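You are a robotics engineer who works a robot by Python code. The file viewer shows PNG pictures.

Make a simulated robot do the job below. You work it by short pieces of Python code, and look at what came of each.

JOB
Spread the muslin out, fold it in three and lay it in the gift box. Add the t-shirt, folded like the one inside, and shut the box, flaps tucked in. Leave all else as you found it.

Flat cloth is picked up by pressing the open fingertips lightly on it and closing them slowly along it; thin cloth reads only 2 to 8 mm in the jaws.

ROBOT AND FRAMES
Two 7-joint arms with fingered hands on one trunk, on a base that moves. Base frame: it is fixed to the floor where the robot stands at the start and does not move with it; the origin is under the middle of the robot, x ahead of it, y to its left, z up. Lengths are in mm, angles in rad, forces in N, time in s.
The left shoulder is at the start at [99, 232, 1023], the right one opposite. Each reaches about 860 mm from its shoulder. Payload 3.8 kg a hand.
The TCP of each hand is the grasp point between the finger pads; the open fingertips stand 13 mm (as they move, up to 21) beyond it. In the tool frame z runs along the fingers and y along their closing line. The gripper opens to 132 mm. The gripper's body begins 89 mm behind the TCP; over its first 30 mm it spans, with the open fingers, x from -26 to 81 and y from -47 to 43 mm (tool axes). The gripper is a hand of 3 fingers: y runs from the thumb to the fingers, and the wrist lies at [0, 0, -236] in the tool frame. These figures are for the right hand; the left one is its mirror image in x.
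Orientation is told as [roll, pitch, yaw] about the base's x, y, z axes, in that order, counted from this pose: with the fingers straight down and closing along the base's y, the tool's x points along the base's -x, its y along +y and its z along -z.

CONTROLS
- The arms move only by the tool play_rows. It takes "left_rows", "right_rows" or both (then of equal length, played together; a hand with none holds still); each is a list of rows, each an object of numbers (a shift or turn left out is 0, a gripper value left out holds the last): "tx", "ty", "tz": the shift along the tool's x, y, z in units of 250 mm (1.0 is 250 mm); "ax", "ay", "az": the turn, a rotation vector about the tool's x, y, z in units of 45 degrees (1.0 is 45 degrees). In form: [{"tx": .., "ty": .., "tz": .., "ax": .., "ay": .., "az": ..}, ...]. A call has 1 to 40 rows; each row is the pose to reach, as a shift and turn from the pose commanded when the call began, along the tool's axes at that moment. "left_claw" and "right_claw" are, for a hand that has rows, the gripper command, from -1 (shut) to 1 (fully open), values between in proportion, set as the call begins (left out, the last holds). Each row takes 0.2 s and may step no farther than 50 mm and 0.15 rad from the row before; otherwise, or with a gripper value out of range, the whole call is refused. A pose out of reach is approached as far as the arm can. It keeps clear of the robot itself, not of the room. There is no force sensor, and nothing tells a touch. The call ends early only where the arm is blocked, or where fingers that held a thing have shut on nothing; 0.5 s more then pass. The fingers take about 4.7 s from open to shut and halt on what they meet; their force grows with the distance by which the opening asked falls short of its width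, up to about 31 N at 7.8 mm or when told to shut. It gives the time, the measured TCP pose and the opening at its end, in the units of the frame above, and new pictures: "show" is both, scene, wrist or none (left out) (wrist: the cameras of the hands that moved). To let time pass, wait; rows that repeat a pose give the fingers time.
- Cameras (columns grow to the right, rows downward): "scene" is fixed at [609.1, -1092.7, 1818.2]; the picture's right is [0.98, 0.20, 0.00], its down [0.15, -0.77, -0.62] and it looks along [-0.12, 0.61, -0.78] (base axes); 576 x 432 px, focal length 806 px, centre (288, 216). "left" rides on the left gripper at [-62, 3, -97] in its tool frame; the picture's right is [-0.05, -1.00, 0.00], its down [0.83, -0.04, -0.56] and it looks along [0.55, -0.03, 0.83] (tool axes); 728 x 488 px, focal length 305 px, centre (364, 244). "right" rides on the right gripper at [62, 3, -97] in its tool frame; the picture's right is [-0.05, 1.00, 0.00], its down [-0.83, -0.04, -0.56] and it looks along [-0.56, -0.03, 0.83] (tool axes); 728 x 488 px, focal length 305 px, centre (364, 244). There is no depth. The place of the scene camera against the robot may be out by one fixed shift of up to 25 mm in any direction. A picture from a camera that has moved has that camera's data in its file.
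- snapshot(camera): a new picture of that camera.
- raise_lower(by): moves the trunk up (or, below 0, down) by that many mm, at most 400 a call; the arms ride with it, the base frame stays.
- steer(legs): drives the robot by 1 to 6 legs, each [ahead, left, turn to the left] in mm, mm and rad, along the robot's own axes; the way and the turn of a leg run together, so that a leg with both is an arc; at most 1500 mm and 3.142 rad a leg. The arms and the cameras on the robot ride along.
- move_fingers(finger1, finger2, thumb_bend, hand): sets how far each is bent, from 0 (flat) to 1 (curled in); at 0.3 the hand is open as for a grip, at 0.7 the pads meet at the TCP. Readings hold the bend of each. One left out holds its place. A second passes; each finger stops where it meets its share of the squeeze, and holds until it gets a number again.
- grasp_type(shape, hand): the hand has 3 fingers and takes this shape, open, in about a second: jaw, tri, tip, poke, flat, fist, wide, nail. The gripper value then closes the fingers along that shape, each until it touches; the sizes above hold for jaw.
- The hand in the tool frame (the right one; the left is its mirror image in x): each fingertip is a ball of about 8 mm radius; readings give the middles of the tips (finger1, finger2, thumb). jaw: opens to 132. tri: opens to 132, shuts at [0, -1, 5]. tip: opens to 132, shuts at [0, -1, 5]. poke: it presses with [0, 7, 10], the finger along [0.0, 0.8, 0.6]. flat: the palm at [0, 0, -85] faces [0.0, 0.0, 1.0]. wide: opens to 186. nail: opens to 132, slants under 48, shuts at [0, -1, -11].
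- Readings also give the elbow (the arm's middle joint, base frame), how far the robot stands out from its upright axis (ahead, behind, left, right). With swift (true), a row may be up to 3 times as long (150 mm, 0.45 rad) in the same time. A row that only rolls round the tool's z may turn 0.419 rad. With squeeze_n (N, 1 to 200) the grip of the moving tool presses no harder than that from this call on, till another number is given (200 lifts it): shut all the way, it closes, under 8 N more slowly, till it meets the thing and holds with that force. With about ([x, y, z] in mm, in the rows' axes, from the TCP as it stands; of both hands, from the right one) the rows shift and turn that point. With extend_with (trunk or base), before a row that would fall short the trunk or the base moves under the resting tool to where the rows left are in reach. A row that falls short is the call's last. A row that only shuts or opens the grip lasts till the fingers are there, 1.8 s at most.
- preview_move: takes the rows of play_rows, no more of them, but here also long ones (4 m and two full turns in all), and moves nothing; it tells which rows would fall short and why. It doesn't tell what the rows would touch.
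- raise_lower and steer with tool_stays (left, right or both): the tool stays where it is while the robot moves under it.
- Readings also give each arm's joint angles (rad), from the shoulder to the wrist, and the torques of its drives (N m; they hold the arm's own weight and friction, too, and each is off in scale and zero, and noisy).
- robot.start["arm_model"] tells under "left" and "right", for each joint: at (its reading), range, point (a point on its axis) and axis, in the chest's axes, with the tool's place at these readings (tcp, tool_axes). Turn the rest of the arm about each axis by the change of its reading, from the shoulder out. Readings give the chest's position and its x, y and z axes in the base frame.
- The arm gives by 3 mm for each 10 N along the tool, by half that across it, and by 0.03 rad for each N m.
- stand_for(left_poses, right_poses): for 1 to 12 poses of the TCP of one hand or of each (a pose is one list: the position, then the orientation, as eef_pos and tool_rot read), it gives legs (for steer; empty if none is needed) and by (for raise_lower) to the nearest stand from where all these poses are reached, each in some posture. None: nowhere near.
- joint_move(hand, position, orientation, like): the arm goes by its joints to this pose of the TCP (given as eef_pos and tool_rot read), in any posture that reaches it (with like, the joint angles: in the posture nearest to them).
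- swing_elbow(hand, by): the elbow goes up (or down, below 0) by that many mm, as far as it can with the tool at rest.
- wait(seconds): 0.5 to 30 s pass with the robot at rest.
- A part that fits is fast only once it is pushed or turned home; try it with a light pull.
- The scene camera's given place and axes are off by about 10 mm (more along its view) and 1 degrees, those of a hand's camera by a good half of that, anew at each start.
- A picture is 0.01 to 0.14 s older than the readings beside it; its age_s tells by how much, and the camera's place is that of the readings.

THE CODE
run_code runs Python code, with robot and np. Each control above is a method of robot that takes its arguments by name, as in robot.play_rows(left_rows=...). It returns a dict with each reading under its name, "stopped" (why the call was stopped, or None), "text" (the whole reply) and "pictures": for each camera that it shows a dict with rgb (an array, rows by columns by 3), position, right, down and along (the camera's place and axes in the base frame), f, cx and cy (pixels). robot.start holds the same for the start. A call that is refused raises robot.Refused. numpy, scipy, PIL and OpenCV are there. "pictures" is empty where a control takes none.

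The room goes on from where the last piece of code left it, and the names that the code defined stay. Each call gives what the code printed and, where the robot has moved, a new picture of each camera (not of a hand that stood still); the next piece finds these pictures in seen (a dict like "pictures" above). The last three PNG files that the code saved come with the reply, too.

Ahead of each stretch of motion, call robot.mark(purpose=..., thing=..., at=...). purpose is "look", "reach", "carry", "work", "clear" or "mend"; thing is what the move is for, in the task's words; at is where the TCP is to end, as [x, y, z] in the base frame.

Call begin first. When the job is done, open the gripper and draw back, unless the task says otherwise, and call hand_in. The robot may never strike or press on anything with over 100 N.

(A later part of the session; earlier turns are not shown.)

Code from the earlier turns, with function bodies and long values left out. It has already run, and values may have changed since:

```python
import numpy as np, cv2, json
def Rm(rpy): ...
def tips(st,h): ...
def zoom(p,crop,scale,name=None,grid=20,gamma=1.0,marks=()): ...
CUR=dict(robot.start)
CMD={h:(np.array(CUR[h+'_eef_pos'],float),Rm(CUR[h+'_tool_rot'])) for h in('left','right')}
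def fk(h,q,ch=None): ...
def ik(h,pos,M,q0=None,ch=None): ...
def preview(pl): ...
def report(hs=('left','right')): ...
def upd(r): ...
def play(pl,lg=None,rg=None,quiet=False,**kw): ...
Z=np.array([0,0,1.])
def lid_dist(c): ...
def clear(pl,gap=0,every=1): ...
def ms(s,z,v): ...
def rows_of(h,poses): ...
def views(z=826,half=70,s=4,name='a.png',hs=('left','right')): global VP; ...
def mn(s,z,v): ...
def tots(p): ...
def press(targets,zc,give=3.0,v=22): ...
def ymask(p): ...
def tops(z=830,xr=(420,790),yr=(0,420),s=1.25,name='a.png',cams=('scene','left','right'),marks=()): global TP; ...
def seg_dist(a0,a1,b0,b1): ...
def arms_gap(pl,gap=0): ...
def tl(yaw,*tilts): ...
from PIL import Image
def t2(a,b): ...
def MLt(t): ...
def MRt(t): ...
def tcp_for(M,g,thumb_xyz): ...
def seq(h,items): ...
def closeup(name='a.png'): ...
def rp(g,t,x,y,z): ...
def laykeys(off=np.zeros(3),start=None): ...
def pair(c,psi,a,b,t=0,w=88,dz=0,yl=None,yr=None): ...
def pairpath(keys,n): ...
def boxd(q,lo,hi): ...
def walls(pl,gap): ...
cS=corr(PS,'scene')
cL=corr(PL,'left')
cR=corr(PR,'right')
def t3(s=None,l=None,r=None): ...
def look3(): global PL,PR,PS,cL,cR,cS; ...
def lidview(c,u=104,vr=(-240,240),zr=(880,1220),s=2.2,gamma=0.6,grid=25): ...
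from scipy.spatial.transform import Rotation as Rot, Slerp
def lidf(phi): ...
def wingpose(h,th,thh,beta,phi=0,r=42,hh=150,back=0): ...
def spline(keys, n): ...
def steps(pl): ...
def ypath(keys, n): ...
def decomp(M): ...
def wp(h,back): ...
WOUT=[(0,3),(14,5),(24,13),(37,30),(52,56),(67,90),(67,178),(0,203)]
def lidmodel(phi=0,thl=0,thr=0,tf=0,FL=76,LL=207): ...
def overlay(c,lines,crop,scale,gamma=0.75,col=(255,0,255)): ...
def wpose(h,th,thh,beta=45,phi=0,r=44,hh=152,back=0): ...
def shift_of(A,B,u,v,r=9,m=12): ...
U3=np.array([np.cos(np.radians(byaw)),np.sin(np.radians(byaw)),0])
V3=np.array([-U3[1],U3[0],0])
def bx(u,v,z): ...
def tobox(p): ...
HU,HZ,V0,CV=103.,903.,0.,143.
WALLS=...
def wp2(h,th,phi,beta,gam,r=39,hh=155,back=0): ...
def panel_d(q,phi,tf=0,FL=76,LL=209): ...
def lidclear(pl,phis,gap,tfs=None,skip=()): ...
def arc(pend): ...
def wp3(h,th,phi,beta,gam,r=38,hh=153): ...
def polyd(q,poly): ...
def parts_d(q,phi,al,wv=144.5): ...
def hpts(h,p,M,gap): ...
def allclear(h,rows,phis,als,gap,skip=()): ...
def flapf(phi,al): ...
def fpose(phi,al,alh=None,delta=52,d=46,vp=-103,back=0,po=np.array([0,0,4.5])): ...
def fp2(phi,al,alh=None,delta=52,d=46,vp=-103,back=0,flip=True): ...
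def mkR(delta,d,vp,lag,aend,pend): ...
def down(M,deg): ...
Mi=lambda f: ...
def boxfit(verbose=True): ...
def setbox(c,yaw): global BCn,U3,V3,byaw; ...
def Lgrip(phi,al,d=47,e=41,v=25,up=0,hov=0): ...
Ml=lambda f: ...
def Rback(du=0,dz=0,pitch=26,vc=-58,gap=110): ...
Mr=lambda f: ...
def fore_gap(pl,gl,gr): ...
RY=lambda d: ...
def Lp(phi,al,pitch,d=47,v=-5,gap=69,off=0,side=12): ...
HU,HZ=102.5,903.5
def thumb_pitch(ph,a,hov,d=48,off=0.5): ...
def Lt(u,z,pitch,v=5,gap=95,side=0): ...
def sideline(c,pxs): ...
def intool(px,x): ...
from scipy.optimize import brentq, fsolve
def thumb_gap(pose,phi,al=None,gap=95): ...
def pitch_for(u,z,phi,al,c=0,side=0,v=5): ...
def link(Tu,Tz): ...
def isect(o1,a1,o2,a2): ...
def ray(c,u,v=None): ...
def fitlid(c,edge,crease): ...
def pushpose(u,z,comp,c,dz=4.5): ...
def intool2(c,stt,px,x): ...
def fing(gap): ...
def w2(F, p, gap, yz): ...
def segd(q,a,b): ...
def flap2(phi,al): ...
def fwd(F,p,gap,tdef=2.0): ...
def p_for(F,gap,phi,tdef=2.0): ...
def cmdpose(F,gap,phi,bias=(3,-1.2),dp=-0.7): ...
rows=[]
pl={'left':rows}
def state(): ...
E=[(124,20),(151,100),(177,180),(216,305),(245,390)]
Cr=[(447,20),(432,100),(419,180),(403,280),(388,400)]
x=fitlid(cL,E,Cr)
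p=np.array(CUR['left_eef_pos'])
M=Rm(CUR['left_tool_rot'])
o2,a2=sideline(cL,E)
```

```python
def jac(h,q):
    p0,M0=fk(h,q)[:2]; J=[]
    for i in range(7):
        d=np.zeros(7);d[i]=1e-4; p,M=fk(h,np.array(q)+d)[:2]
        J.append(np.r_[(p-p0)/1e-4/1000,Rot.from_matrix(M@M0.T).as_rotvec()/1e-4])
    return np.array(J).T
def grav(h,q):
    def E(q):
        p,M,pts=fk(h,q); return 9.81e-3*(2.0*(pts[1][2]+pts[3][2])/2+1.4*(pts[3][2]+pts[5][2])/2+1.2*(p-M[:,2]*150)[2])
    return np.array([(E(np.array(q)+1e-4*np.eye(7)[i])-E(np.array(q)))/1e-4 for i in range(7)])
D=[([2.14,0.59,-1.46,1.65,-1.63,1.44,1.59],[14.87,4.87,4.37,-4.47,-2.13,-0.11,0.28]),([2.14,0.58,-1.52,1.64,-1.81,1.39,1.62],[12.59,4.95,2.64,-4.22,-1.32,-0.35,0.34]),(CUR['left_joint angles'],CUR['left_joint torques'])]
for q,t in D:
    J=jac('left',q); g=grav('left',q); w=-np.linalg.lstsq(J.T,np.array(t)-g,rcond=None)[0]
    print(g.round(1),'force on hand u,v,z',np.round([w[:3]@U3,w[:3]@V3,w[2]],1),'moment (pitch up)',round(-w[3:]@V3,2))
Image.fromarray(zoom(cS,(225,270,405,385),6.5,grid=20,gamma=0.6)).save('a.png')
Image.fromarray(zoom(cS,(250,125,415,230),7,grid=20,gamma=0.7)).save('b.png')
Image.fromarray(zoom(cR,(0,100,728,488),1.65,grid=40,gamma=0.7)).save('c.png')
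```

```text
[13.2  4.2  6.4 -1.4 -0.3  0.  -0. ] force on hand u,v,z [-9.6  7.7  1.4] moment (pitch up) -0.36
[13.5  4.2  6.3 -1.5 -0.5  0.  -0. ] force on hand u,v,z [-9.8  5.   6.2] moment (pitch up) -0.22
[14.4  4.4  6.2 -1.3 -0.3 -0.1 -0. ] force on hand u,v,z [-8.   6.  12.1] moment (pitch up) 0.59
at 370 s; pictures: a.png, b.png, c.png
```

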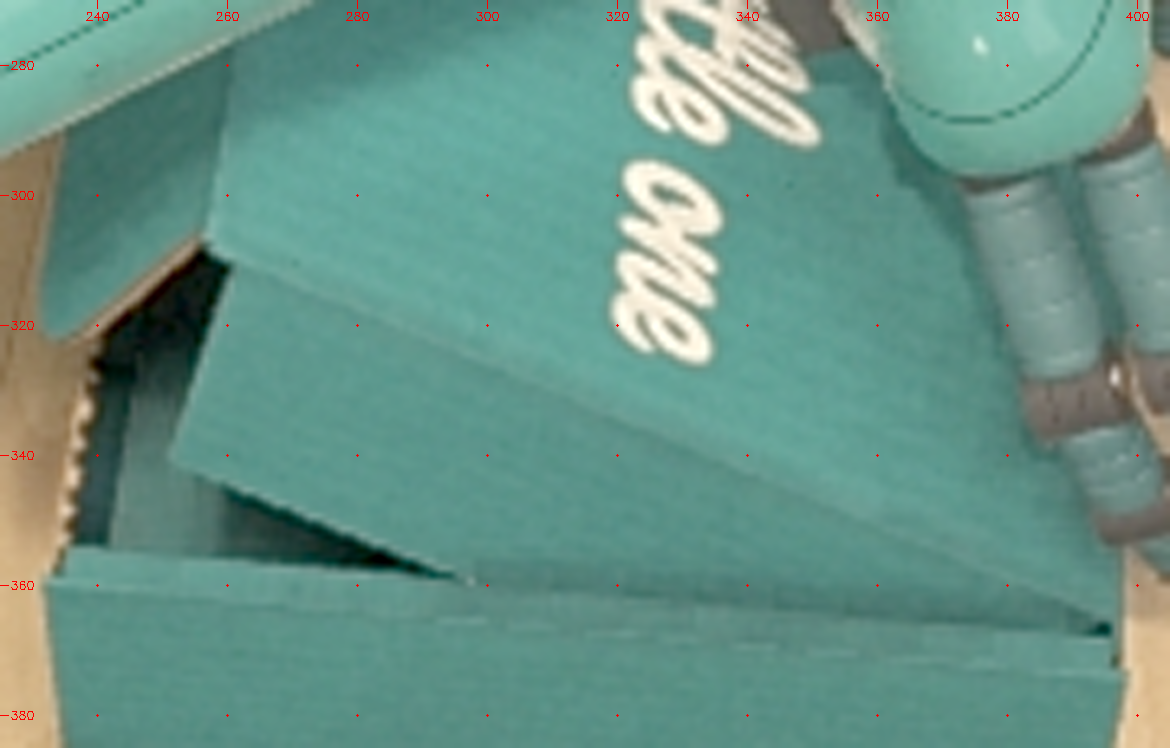

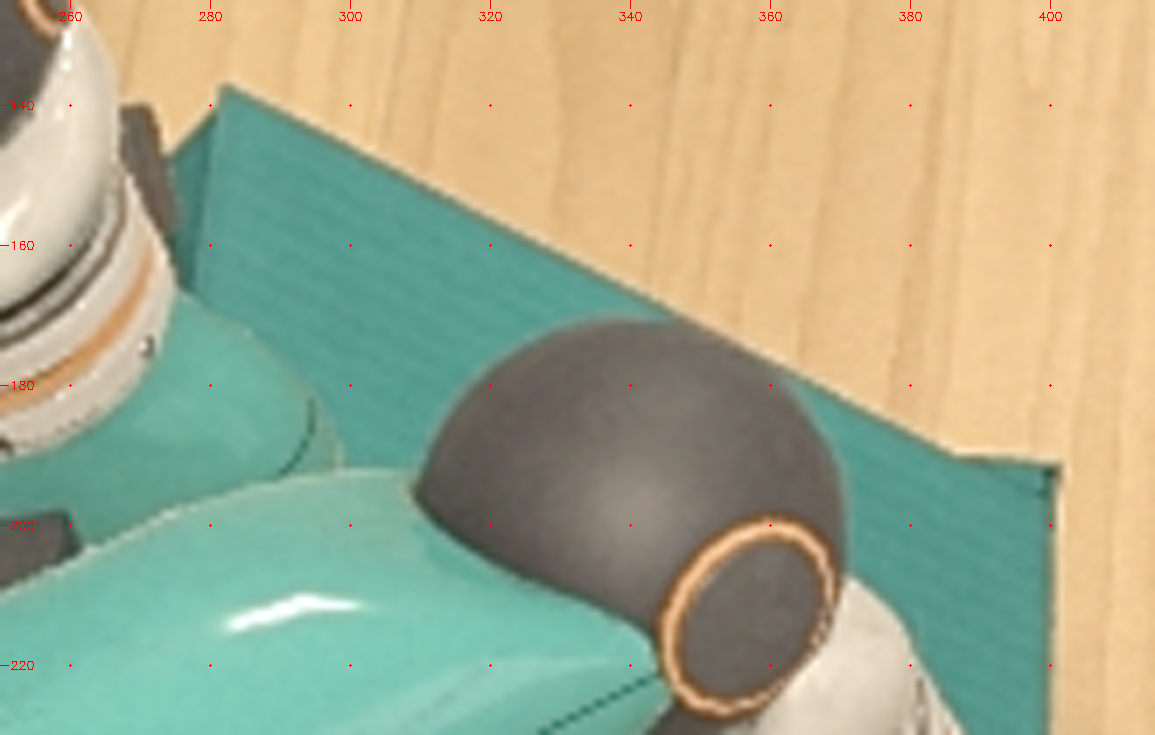

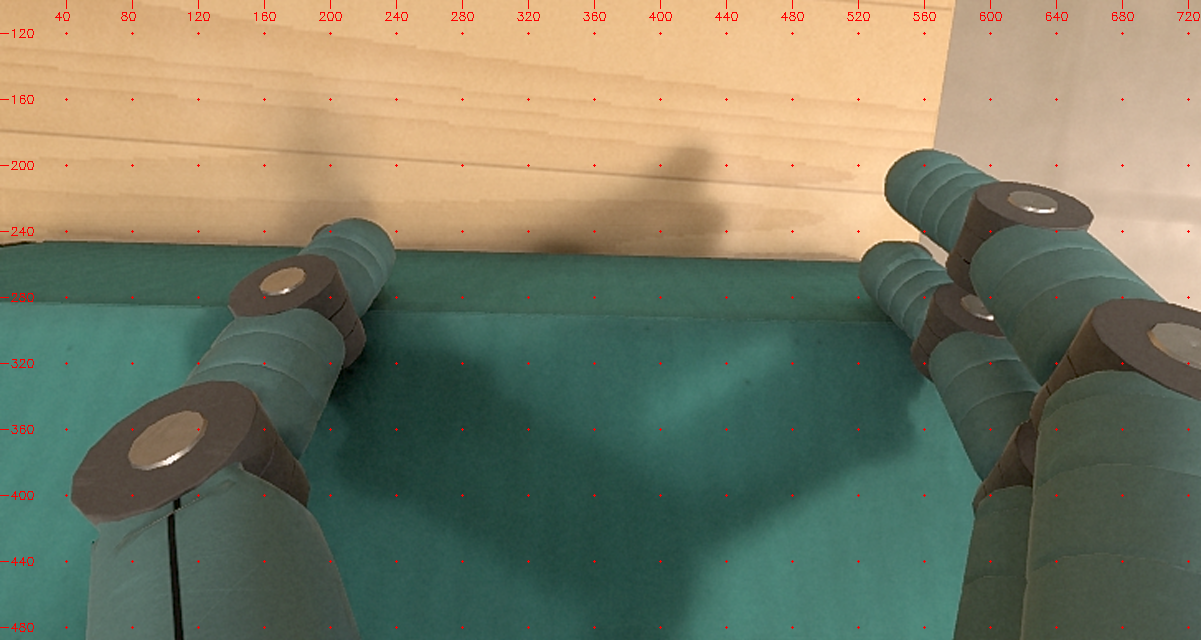

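```python
robot.mark(purpose='work',thing='tuck the box lid front flap in',at=[float(x) for x in CMD['left'][0]])
r=upd(robot.move_fingers(finger1=0.27,finger2=0.27,hand='left')); print(r.get('stopped')); report(['left'])
state()
Image.fromarray(overlay(cS,lidmodel(64.5,90,90,85,FL=70,LL=205),(170,120,430,410),3.6)).save('b.png')
print(CUR['left_joint torques'])
```

```text
None
left [ 485.7 -442.2  939.2] d [-1.4 -0.7  3.5] rot [-16.5   0.   95.6] dr [ 0.1 -1.3 -0.4] gap 134.1 bend [0.29, 0.3, 0.34] q [ 2.09  0.53 -1.47  1.38 -1.64  1.4   1.36] elb [291.0, -179.9, 1191.0]
box shift [  0.   0. 825.] 5.92
[array([-111.6,   17. ,  912. ]), array([-111.3,   -7.5,  912.9]), array([ 28.6,   3. , 958.9])] [array([ 138.8, -118. ,  908.5]), array([ 117.1, -120.8,  896.7]), array([116.9,   7.4, 899. ])] [[-12.6, 74.1, 6.4], [11.9, 73.4, 5.7], [0.5, -73.8, 1.3]]
[12.6, 3.13, 3.41, -2.95, -0.39, -0.21, 0.28]
at 371 s; pictures: scene, left, a.png, b.png
```

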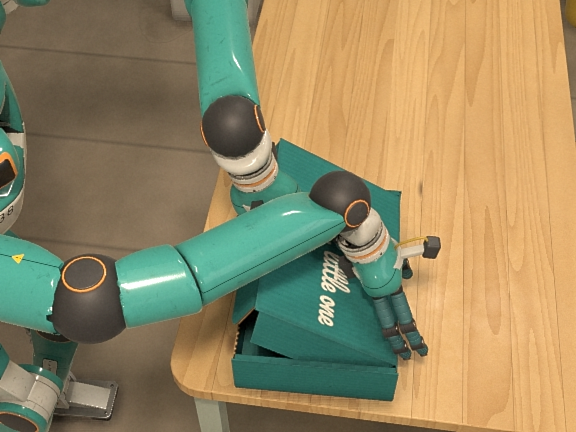

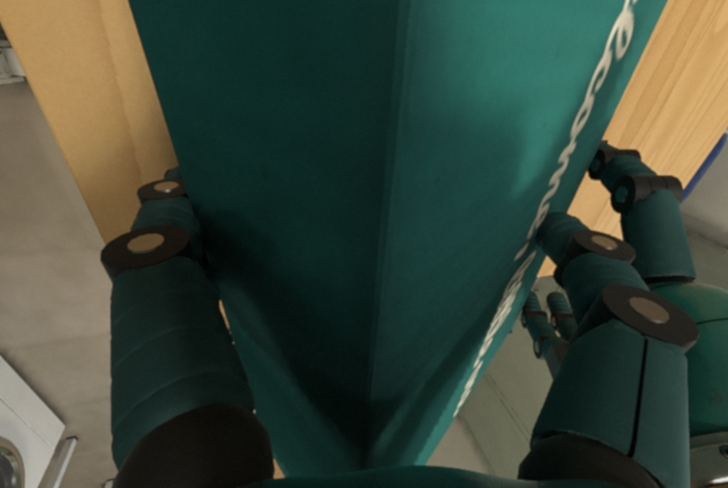

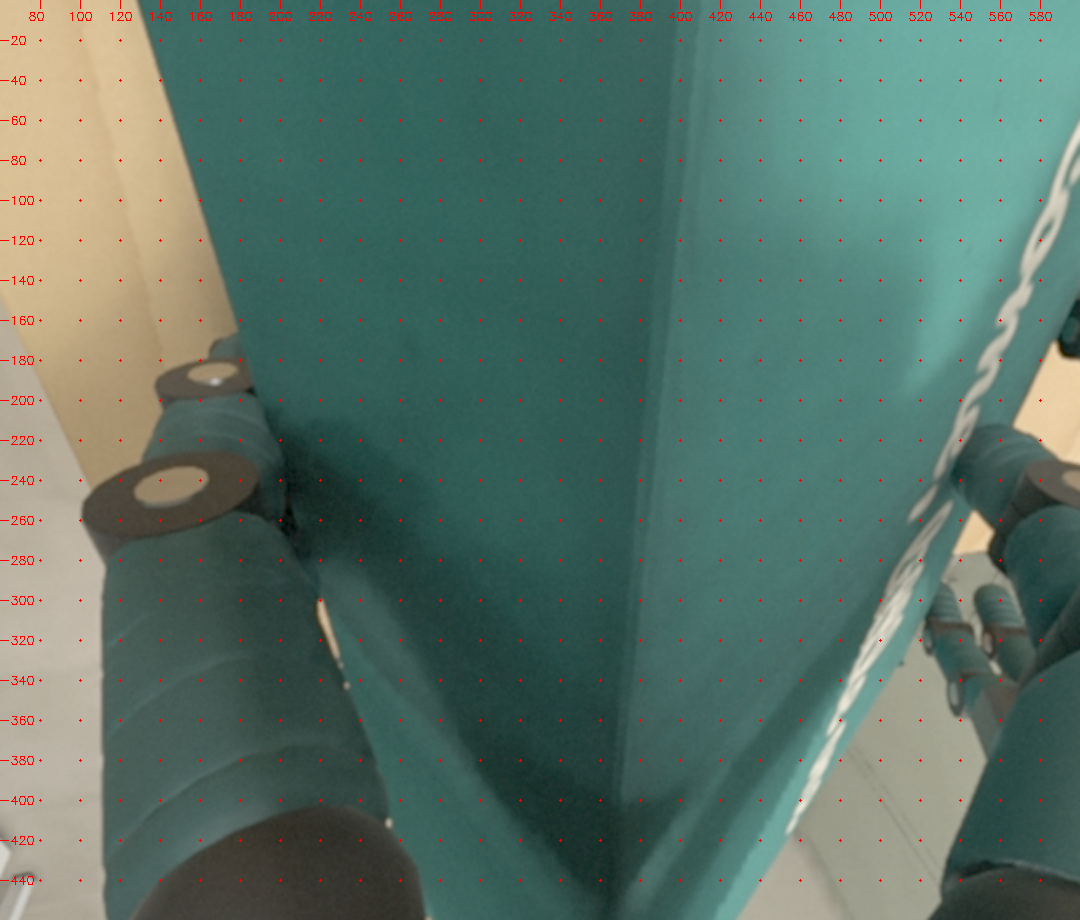

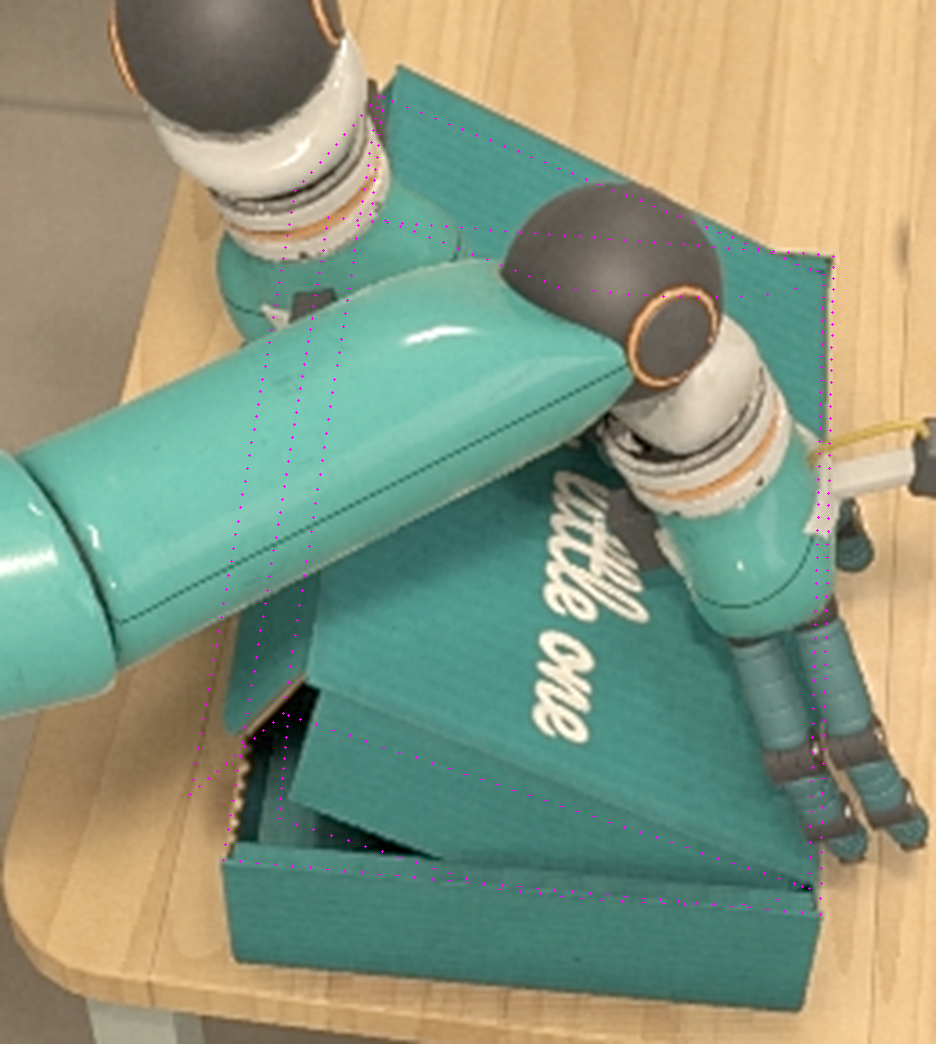

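```python
def analyse(E,Cr):
    x=fitlid(cL,E,Cr)
    p=np.array(CUR['left_eef_pos']);M=Rm(CUR['left_tool_rot'])
    C,ff,g=flapf(*x); T=C+70*ff-1.5*g
    print('tool T',(M.T@(T-p)).round(1),'C',(M.T@(C-p)).round(1),'thumb gap',round(float(-(tips(CUR,'left')[2]-bx(HU,V0,HZ))@lidf(x[0])[1]-9.5),1))
    q=CUR['left_joint angles']; w=-np.linalg.lstsq(jac('left',q).T,np.array(CUR['left_joint torques'])-grav('left',q),rcond=None)[0]
    print('force on hand u,v,z',np.round([w[:3]@U3,w[:3]@V3,w[2]],1),'moment',round(-w[3:]@V3,2))
    return x
x=analyse([(134,20),(160,100),(179,160),(223,305),(245,375)],[(403,20),(394,100),(386,180),(377,280),(368,400)])
print('K3',intool2(cL,CUR,(165,190),-20.5),'K2',intool2(cL,CUR,(146,245),-21.5))
Image.fromarray(zoom(cL,(90,150,270,340),6,grid=20,gamma=0.45)).save('a.png')
Image.fromarray(overlay(cS,lidmodel(x[0],90,90,x[1],FL=70,LL=205),(170,120,430,410),3.6)).save('b.png')
```

```text
phi,al [58.1 95.7] T [-103.7   -0.   949.8] C [ -71.5   -0.  1012. ]
tool T [  4.3  55.7 -27.6] C [  4.1   7.1 -78. ] thumb gap -1.6
force on hand u,v,z [-8.7  8.1  5.6] moment 1.04
K3 [-20.5  67.6 -19.3] K2 [-21.5  55.7 -49.4]
at 371 s; pictures: a.png, b.png
```

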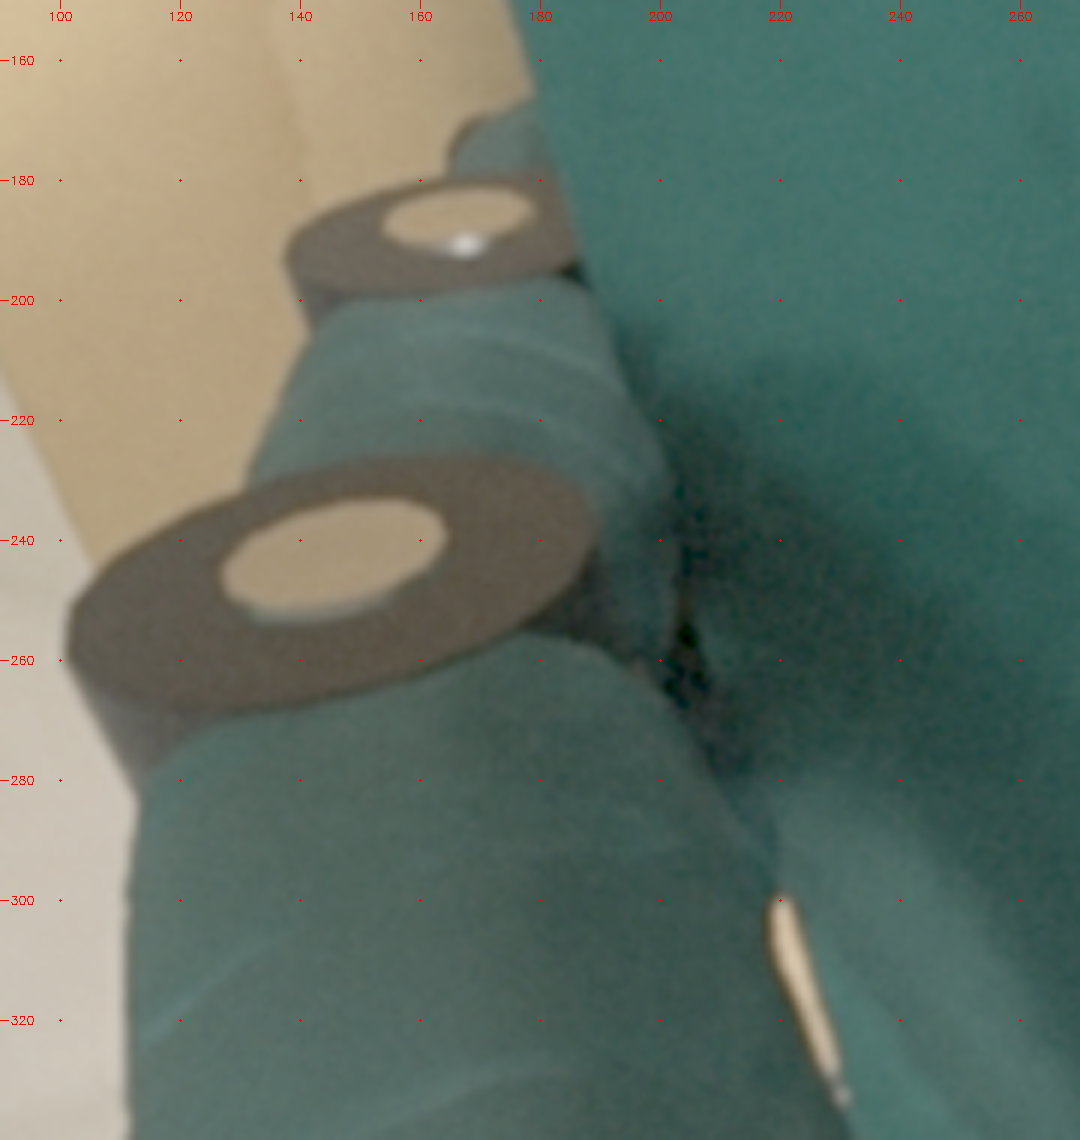

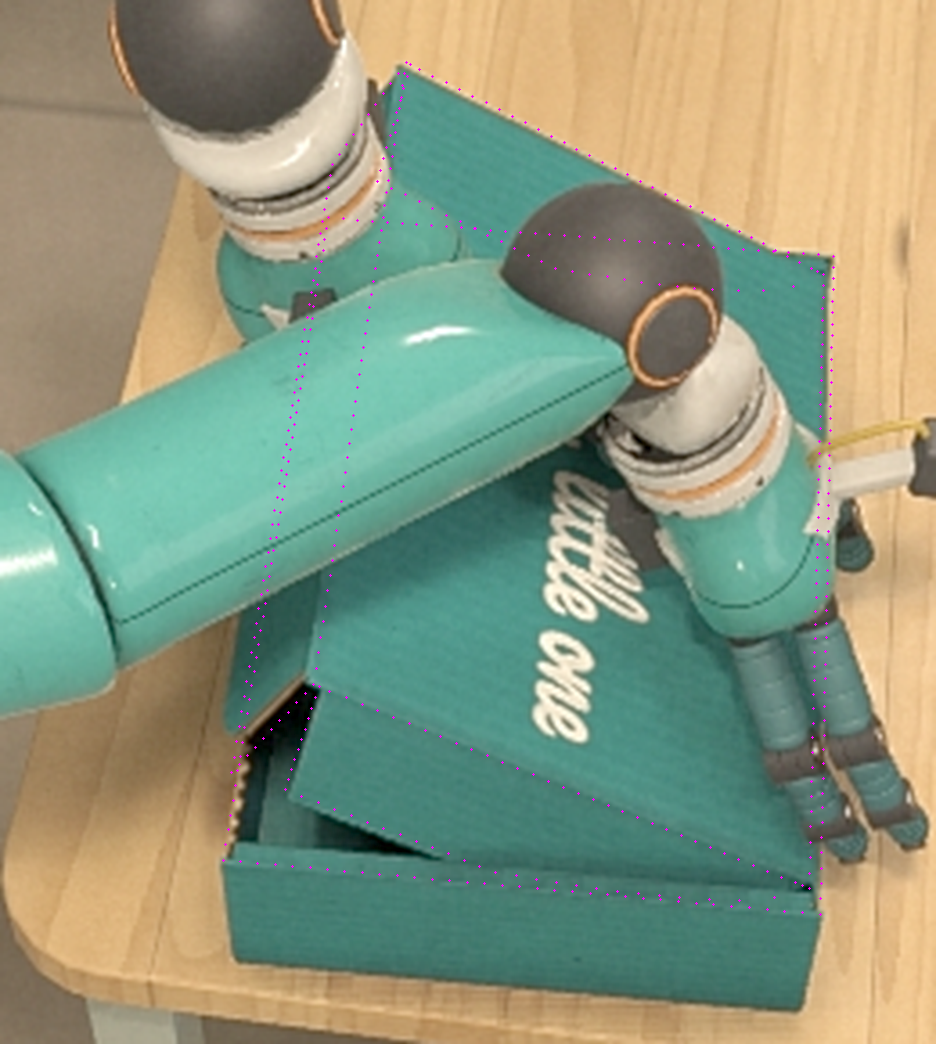

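```python
robot.mark(purpose='work',thing='tuck the box lid front flap in',at=[float(x) for x in Lt(-98,914.5,14,4.5,132)[0]])
r=upd(robot.move_fingers(thumb_bend=0.41,hand='left')); print(r.get('stopped')); report(['left'])
print([tobox(t).round(1) for t in tips(CUR,'left')],CUR['left_fingertips'])
state()
Image.fromarray(overlay(cS,lidmodel(58,90,90,95,FL=70,LL=205),(170,120,430,410),3.6)).save('b.png')
```

```text
None
left [ 487.1 -442.   939.3] d [-0.  -0.5  3.6] rot [-17.    0.   95.6] dr [ 0.2 -1.8 -0.3] gap 134.3 bend [0.27, 0.27, 0.34] q [ 2.09  0.53 -1.48  1.38 -1.65  1.4   1.36] elb [291.0, -179.9, 1191.0]
[array([-114.6,   16.5,  914. ]), array([-114.6,   -7.4,  913.7]), array([ 27.4,   4. , 957.8])] [[-12.1, 77.8, 2.6], [11.8, 77.7, 3.0], [-0.4, -70.9, 2.4]]
box shift [ -0.7   0.1 825. ] 6.02
[array([-113.9,   16.5,  914. ]), array([-113.9,   -7.4,  913.7]), array([ 28.1,   3.8, 957.8])] [array([ 139.5, -118.4,  907.9]), array([ 117.4, -121.6,  897.8]), array([117.8,   6.8, 899.4])] [[-12.1, 77.8, 2.6], [11.8, 77.7, 3.0], [-0.4, -70.9, 2.4]]
at 372 s; pictures: scene, a.png, b.png
```

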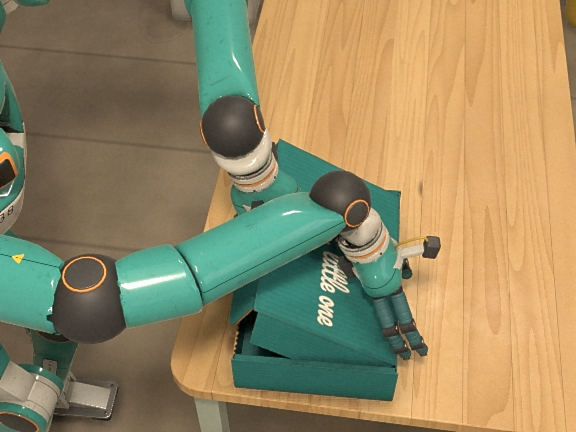

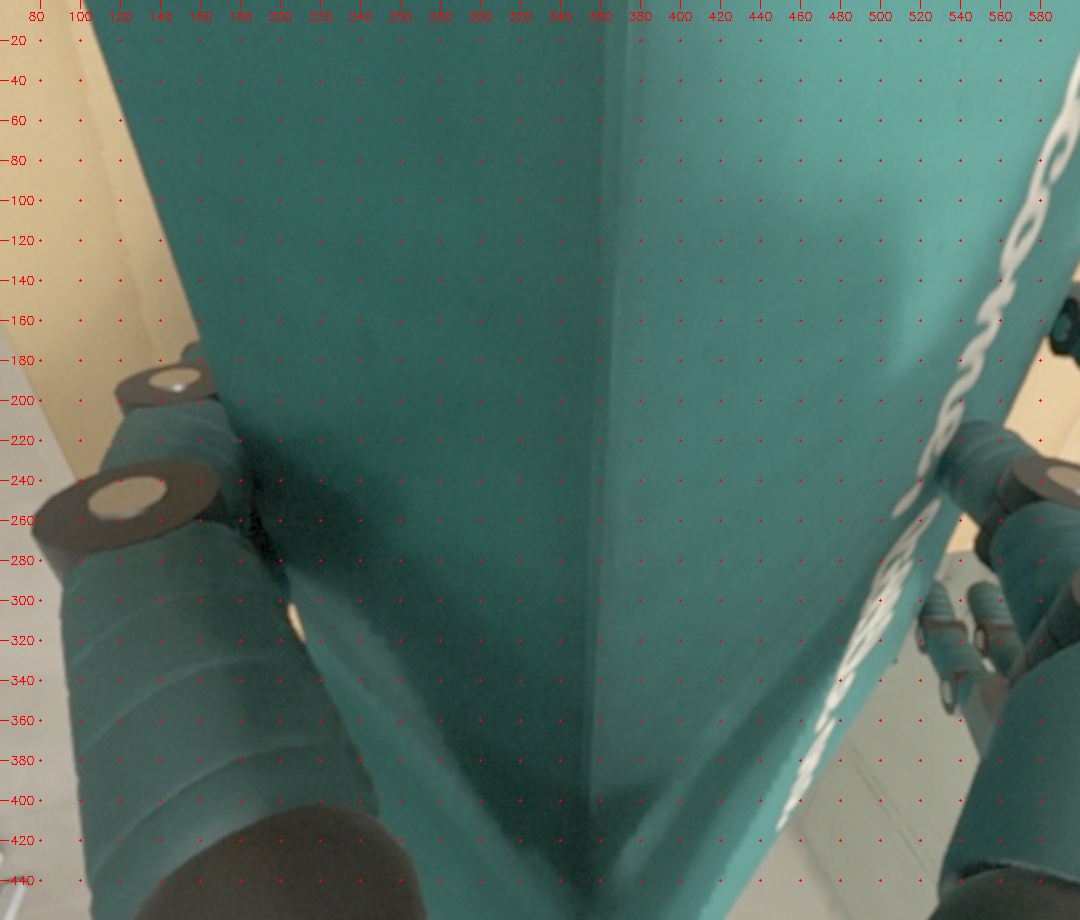

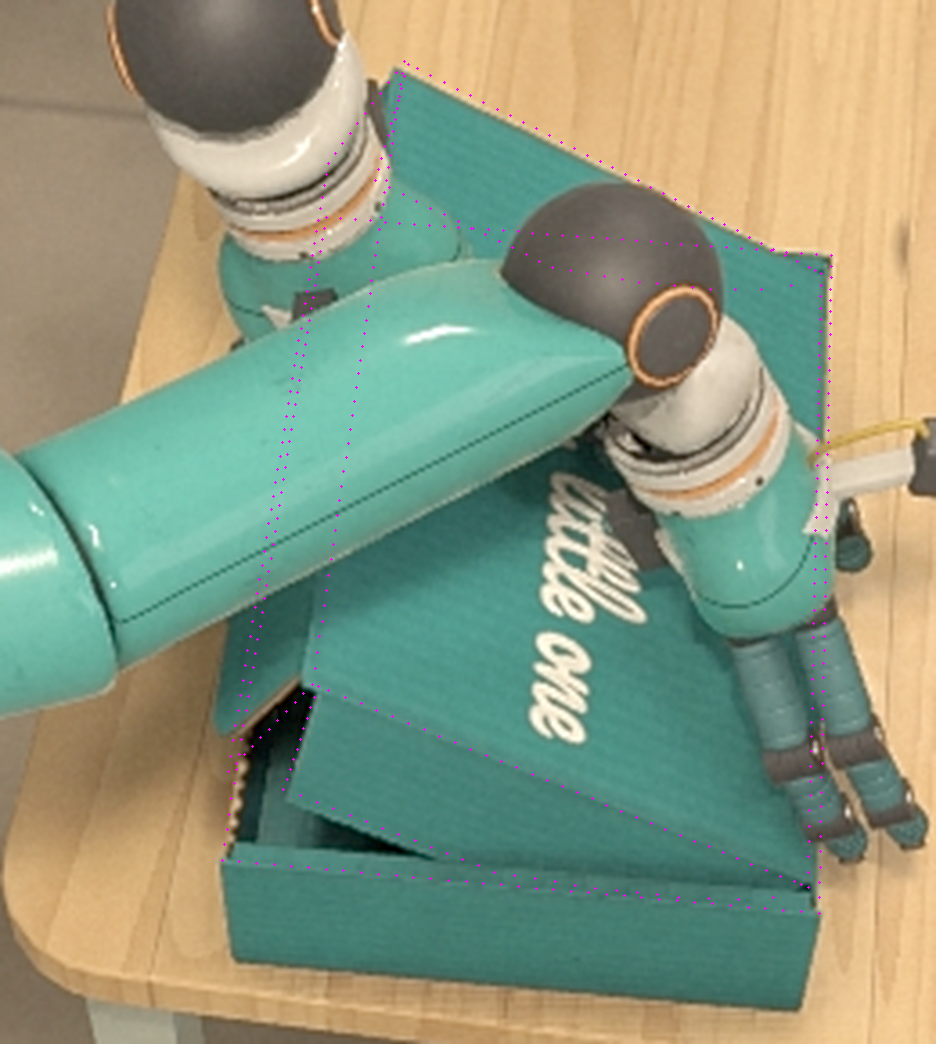

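```python
x=analyse([(109,20),(137,100),(158,160),(207,300),(233,375)],[(369,20),(366,100),(362,180),(358,280),(354,400)])
print('K3',intool2(cL,CUR,(146,193),-20.5),'K2',intool2(cL,CUR,(124,251),-21.5))
p=np.array(CUR['left_eef_pos']);M=Rm(CUR['left_tool_rot'])
print(tobox(p),tobox(CMD['left'][0]),decomp(CMD['left'][1]) if 'decomp' in globals() else '')
for dv in (0,6,10):
    fore_gap({'left':[Lt(-92,914,14,4.5,139,dv)],'right':[CMD['right']]},139,110)
print(CUR['right_elbow'],CUR['right_joint angles'])
```

```text
phi,al [58.3 93.8] T [-106.    0.  950.] C [ -71.9    0.  1011.2]
tool T [  4.4  59.6 -29.5] C [  4.1   9.1 -78. ] thumb gap -2.4
force on hand u,v,z [-1.9  3.3  5.5] moment -0.03
K3 [-20.5  71.8 -21.9] K2 [-21.5  58.9 -51.9]
[-40.38089132   3.91767536 939.3       ] [-40.3108141    4.42462734 935.74587661] (np.float64(95.92238671949882), np.float64(15.231907506837176), np.float64(5.922386719498814))
arm gap (2, 0, 18, 22) 30
arm gap (4, 0, 11, 13) 30
arm gap (5, 0, 11, 13) 30
[321.1, -688.1, 1125.0] [1.85, 0.625, -1.302, 0.97, -1.868, 1.196, -0.904]
at 372 s; pictures: none, as the robot has not moved
```

```python
def rot_about(pose,c,deg,shift=(0,0)):
    # pitch-up positive, about the box's v axis through c
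    Rr=Rot.from_rotvec(-np.radians(deg)*V3).as_matrix(); p,M=pose
    return c+Rr@(p-c)+shift[0]*U3+shift[1]*Z,Rr@M
th=CMD['left'][0]+CMD['left'][1]@np.array([0,-71,2.4]); print(tobox(th))
cb=bx(108,0,904)
Lr=[rot_about(CMD['left'],th,-4.5*s,(4*s,-2.4*s)) for s in (0.2,0.4,0.6,0.8,1)]
Rr_=[rot_about(CMD['right'],cb,-10*s) for s in (0.25,0.5,0.75,0.92,1)]
print(decomp(Lr[-1][1]),decomp(Rr_[-1][1]))
tl=np.array(CUR['right_fingertips']); print([tobox(Rr_[-1][0]+Rr_[-1][1]@t).round(1) for t in tl],[tobox(CMD['right'][0]+CMD['right'][1]@t).round(1) for t in tl])
# knuckles of the right hand against the hinge edge, before and after
for ps in (CMD['right'],Rr_[-1]):
    print([round(float(np.hypot(*(tobox(ps[0]+ps[1]@np.array(k))[[0,2]]-[105.5,904]))),1) for k in [(-12,63,5),(-12,64,-7),(-12,64.5,-19),(0,-64,5),(0,-64,-8),(0,-63,-20)]])
pl={'left':Lr,'right':Rr_}; steps(pl); fore_gap(pl,120,110); r=preview(pl)
far=rot_about(CMD['left'],th,-13,(4,-2.4)); fore_gap({'left':[far],'right':[Rr_[-1]]},120,110)
```

```text
[ 28.82542595   4.308587   952.08377265]
(np.float64(95.92339187418858), np.float64(10.731916440579088), np.float64(5.8828730928600965)) (np.float64(-168.4095765643751), np.float64(16.000854462453347), np.float64(6.965524418390724))
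[array([ 139. , -116.4,  901.3]), array([ 115.6, -120. ,  895.3]), array([114.6,   8.5, 896.9])] [array([ 139. , -116.4,  906.7]), array([ 117. , -120. ,  896.7]), array([115.7,   8.5, 898.2])]
[13.9, 6.8, 13.7, 13.3, 6.6, 14.9]
[13.7, 7.0, 14.1, 13.0, 6.8, 15.3]
left max step 0.9 0.016
right max step 0.5 0.044
arm gap (10, 4, 18, 24) 30
{'left': 5, 'right': 5} every row is in reach
left fingertips at the last pose, as now bent (base frame): [[413.0, -437.0, 921.0], [415.0, -461.0, 921.0], [559.0, -434.0, 950.0]]
right fingertips at the last pose, as now bent (base frame): [[677.0, -544.0, 901.0], [655.0, -548.0, 895.0], [641.0, -422.0, 896.0]]
arm gap (0, 0, 18, 23) 30
at 372 s; pictures: scene
```

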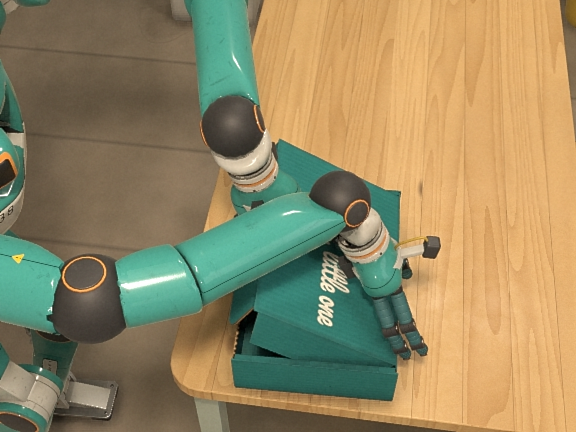

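```python
def realgap(pL,pR):
    qR=ik('right',*pR,np.array(CUR['right_joint angles']))[0]; qL=ik('left',*pL,np.array(CUR['left_joint angles']))[0]
    out={}
    def body(h,ps,q):
        p,M=ps; pts=fk(h,q)[2]
        B=[(p+M@np.array([0,0,z]),r) for z,r in ((-115,40),(-140,38),(-165,34),(-190,34),(-236,37))]
        B+=[(pts[5]+(pts[3]-pts[5])*s,36+8*s) for s in np.linspace(.05,1,16)]
        return B
    A=body('left',pL,qL);B=body('right',pR,qR)
    return min((round(float(np.linalg.norm(a-b)-r-s)),i,j) for i,(a,r) in enumerate(A) for j,(b,s) in enumerate(B))
print('now',realgap(CMD['left'],CMD['right']))
for dl in (-4.5,-9,-13):
    for side in (0,5):
        L=rot_about(CMD['left'],th,dl,(4,-2.4)); L=(L[0],L[1]@RY(side))
        print(dl,side,[realgap(L,rot_about(CMD['right'],cb,d)) for d in (0,-10)])
for ps in (Lt(-103,966,12,4.5,76),Lt(-100,915,25,4.5,76)): print([realgap(ps,rot_about(CMD['right'],cb,d)) for d in (0,-10)])
```

```text
now (37, 2, 7)
-4.5 0 [(28, 1, 6), (29, 3, 9)]
-4.5 5 [(38, 1, 5), (44, 2, 9)]
-9 0 [(21, 1, 5), (25, 3, 9)]
-9 5 [(30, 1, 5), (39, 1, 8)]
-13 0 [(14, 1, 4), (21, 2, 8)]
-13 5 [(23, 1, 4), (34, 1, 8)]
[(31, 0, 7), (31, 1, 10)]
[(61, 1, 8), (52, 3, 13)]
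at 372 s; pictures: none, as the robot has not moved
```

```python
robot.mark(purpose='work',thing='tuck the box lid front flap in',at=[float(x) for x in Lr[-1][0]])
play({'left':Lr},squeeze_n=40)
state()
Image.fromarray(overlay(cS,lidmodel(58,90,90,95,FL=70,LL=205),(170,120,430,410),3.6)).save('b.png')
```

```text
left [ 489.5 -442.   943.8] d [-0.5 -0.8  5. ] rot [-12.6   0.4  95.7] dr [-0.2 -1.9 -0.2] gap 130.4 bend [0.27, 0.27, 0.35] q [ 2.09  0.51 -1.45  1.29 -1.57  1.43  1.28] elb [292.0, -185.1, 1188.1]
box shift [  0.   0. 825.] 6.02
[array([-113.3,   16.1,  924.2]), array([-113.2,   -7.8,  924. ]), array([ 27.7,   3.5, 955.6])] [array([ 139.1, -118. ,  908.2]), array([ 117.5, -120.2,  896.2]), array([117.6,   7.2, 899.7])] [[-12.1, 77.8, 2.6], [11.8, 77.7, 3.0], [-0.1, -66.7, 2.8]]
at 374 s; pictures: scene, left, a.png, b.png
```

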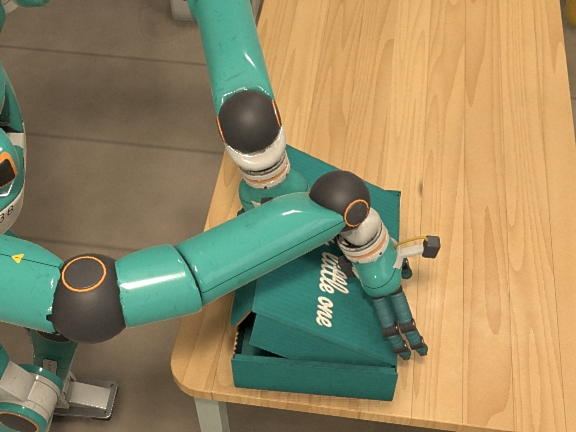

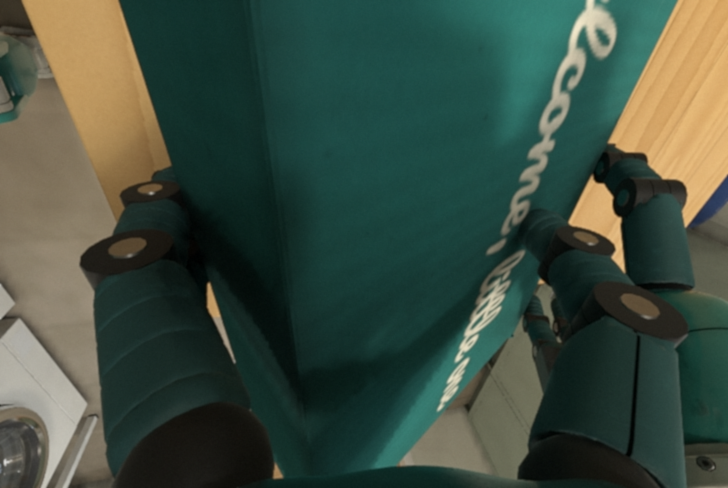

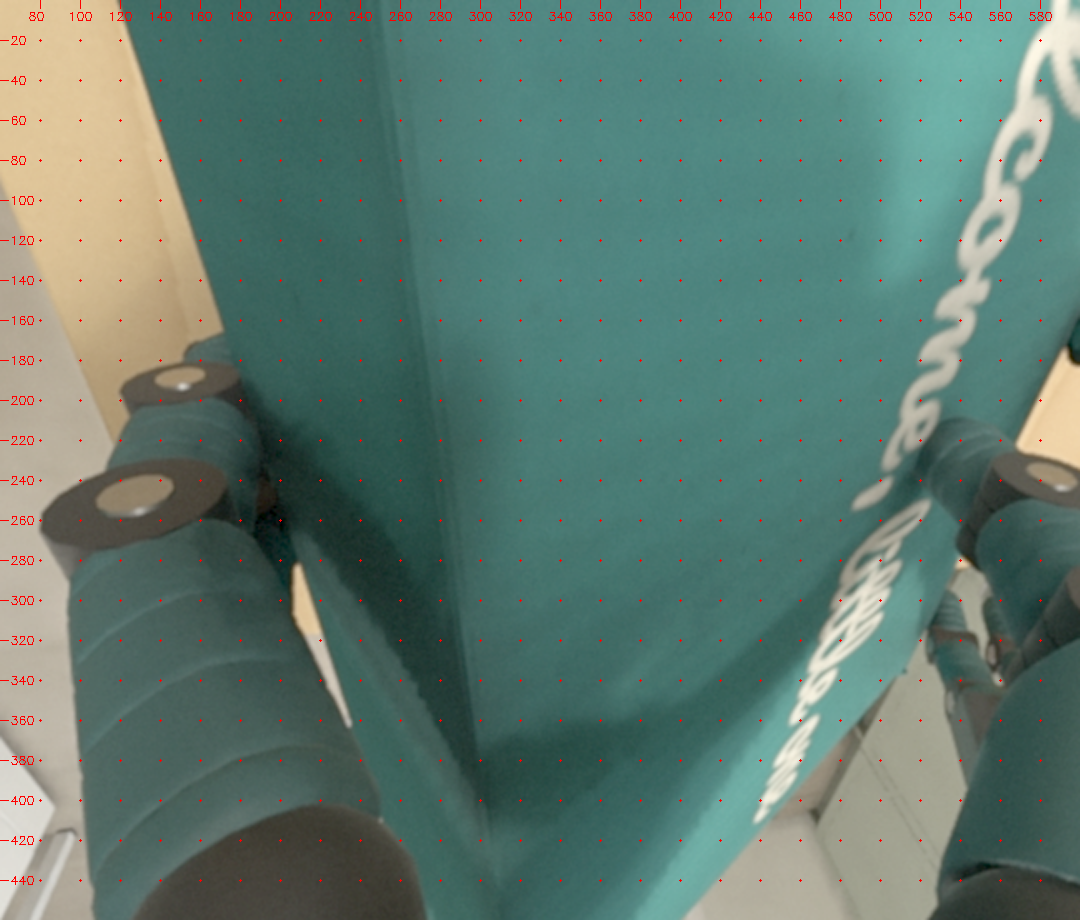

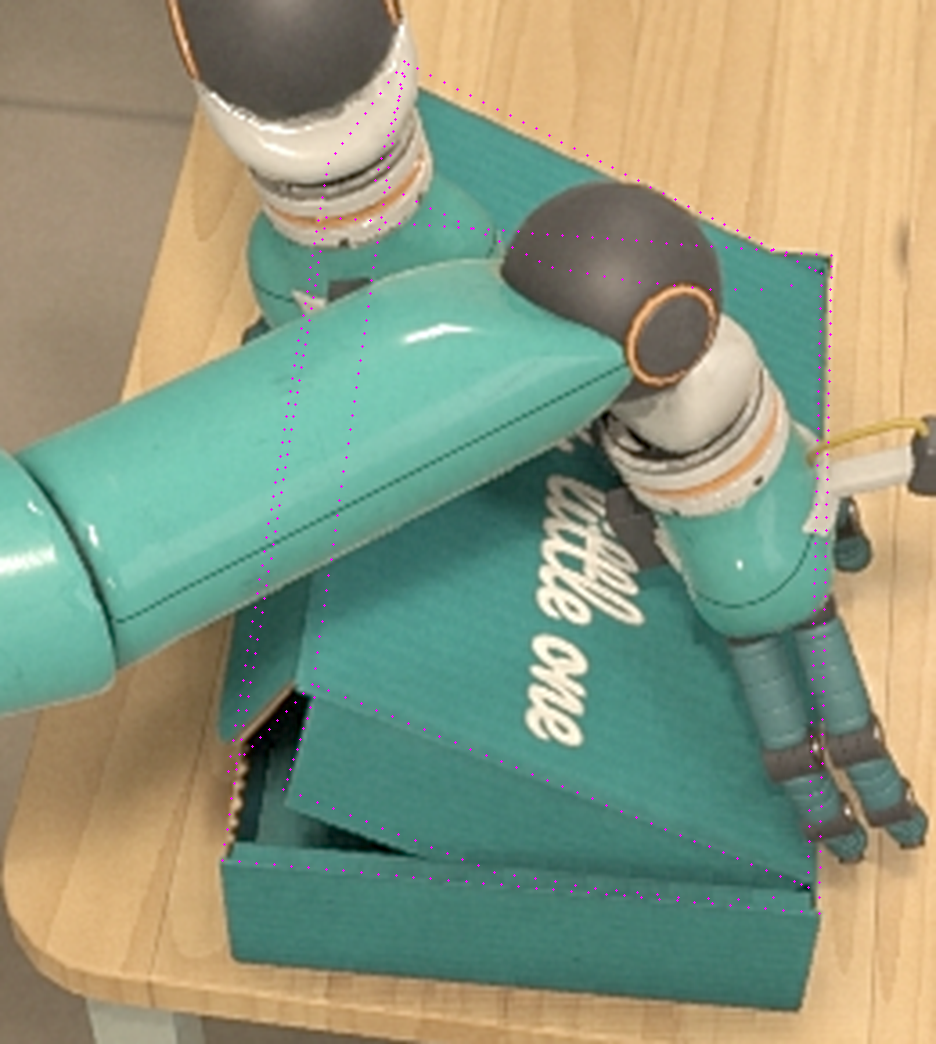

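```python
x=analyse([(124,20),(151,100),(170,160),(216,305),(240,375)],[(252,20),(262,100),(272,180),(285,280),(301,400)])
print(sideline(cL,[(252,20),(262,100),(272,180),(285,280),(301,400)]))
Image.fromarray(overlay(cS,lidmodel(x[0],90,90,x[1],FL=70,LL=205),(170,120,430,410),3.6)).save('b.png')
```

```text
phi,al [58.5 95.8] T [-104.     0.   948.3] C [ -72.2    0.  1010.7]
tool T [  4.1  63.4 -18.8] C [  4.3  18.8 -72.8] thumb gap -4.2
force on hand u,v,z [-5.5  3.3  7.6] moment 0.4
(array([ -70.4,   65.7, 1043.6]), array([-93.45, -93.64, -93.89, -94.23, -94.81]))
at 374 s; pictures: b.png
```

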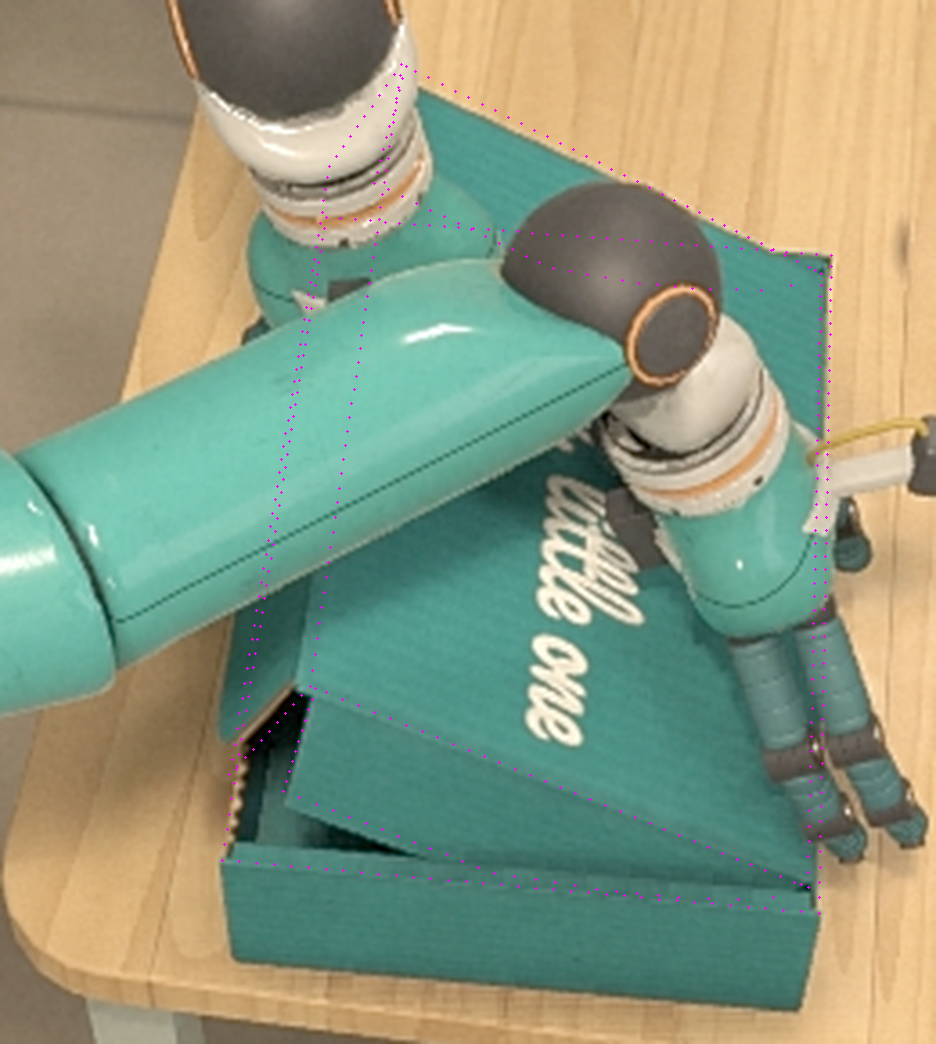

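```python
th=CMD['left'][0]+CMD['left'][1]@np.array([0,-66.7,2.8])
Lr=[rot_about(CMD['left'],th,-6.5*s,(3*s,1.0*s)) for s in (0.15,0.35,0.55,0.75,0.92,1)]
print(realgap(Lr[-1],CMD['right']),tobox(Lr[-1][0]+Lr[-1][1]@np.array([0,77.7,2.8])).round(1))
robot.mark(purpose='work',thing='tuck the box lid front flap in',at=[float(x) for x in Lr[-1][0]])
play({'left':Lr})
state()
def phi_thumb():
    d=tobox(tips(CUR,'left')[2])[[0,2]]-[HU,HZ]; return 90-np.degrees(np.arctan2(d[1],-d[0])-np.arcsin(8.3/np.linalg.norm(d)))
ph=phi_thumb(); print(ph)
Image.fromarray(overlay(cS,lidmodel(ph,90,90,96,FL=70,LL=205),(170,120,430,410),3.6)).save('b.png')
```

```text
(15, 1, 5) [-112.3    4.5  938.8]
left [ 491.9 -441.8  952.3] d [-0.4 -0.9  4.9] rot [-6.   0.1 95.7] dr [ 0.1 -1.8 -0.2] gap 128.6 bend [0.26, 0.26, 0.35] q [ 2.09  0.46 -1.41  1.11 -1.47  1.51  1.14] elb [292.0, -202.1, 1185.0]
box shift [ -0.2  -0.  825. ] 6.0
[array([-112.5,   16.1,  941.5]), array([-112.4,   -7.8,  941.2]), array([ 30. ,   3.8, 956.1])] [array([ 139.2, -118.2,  908. ]), array([ 117.7, -120.6,  896.4]), array([117.6,   7. , 899.5])] [[-12.1, 77.8, 2.6], [11.8, 77.7, 3.0], [-0.5, -65.5, 3.1]]
59.35122743333885
at 375 s; pictures: scene, left, a.png, b.png
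```

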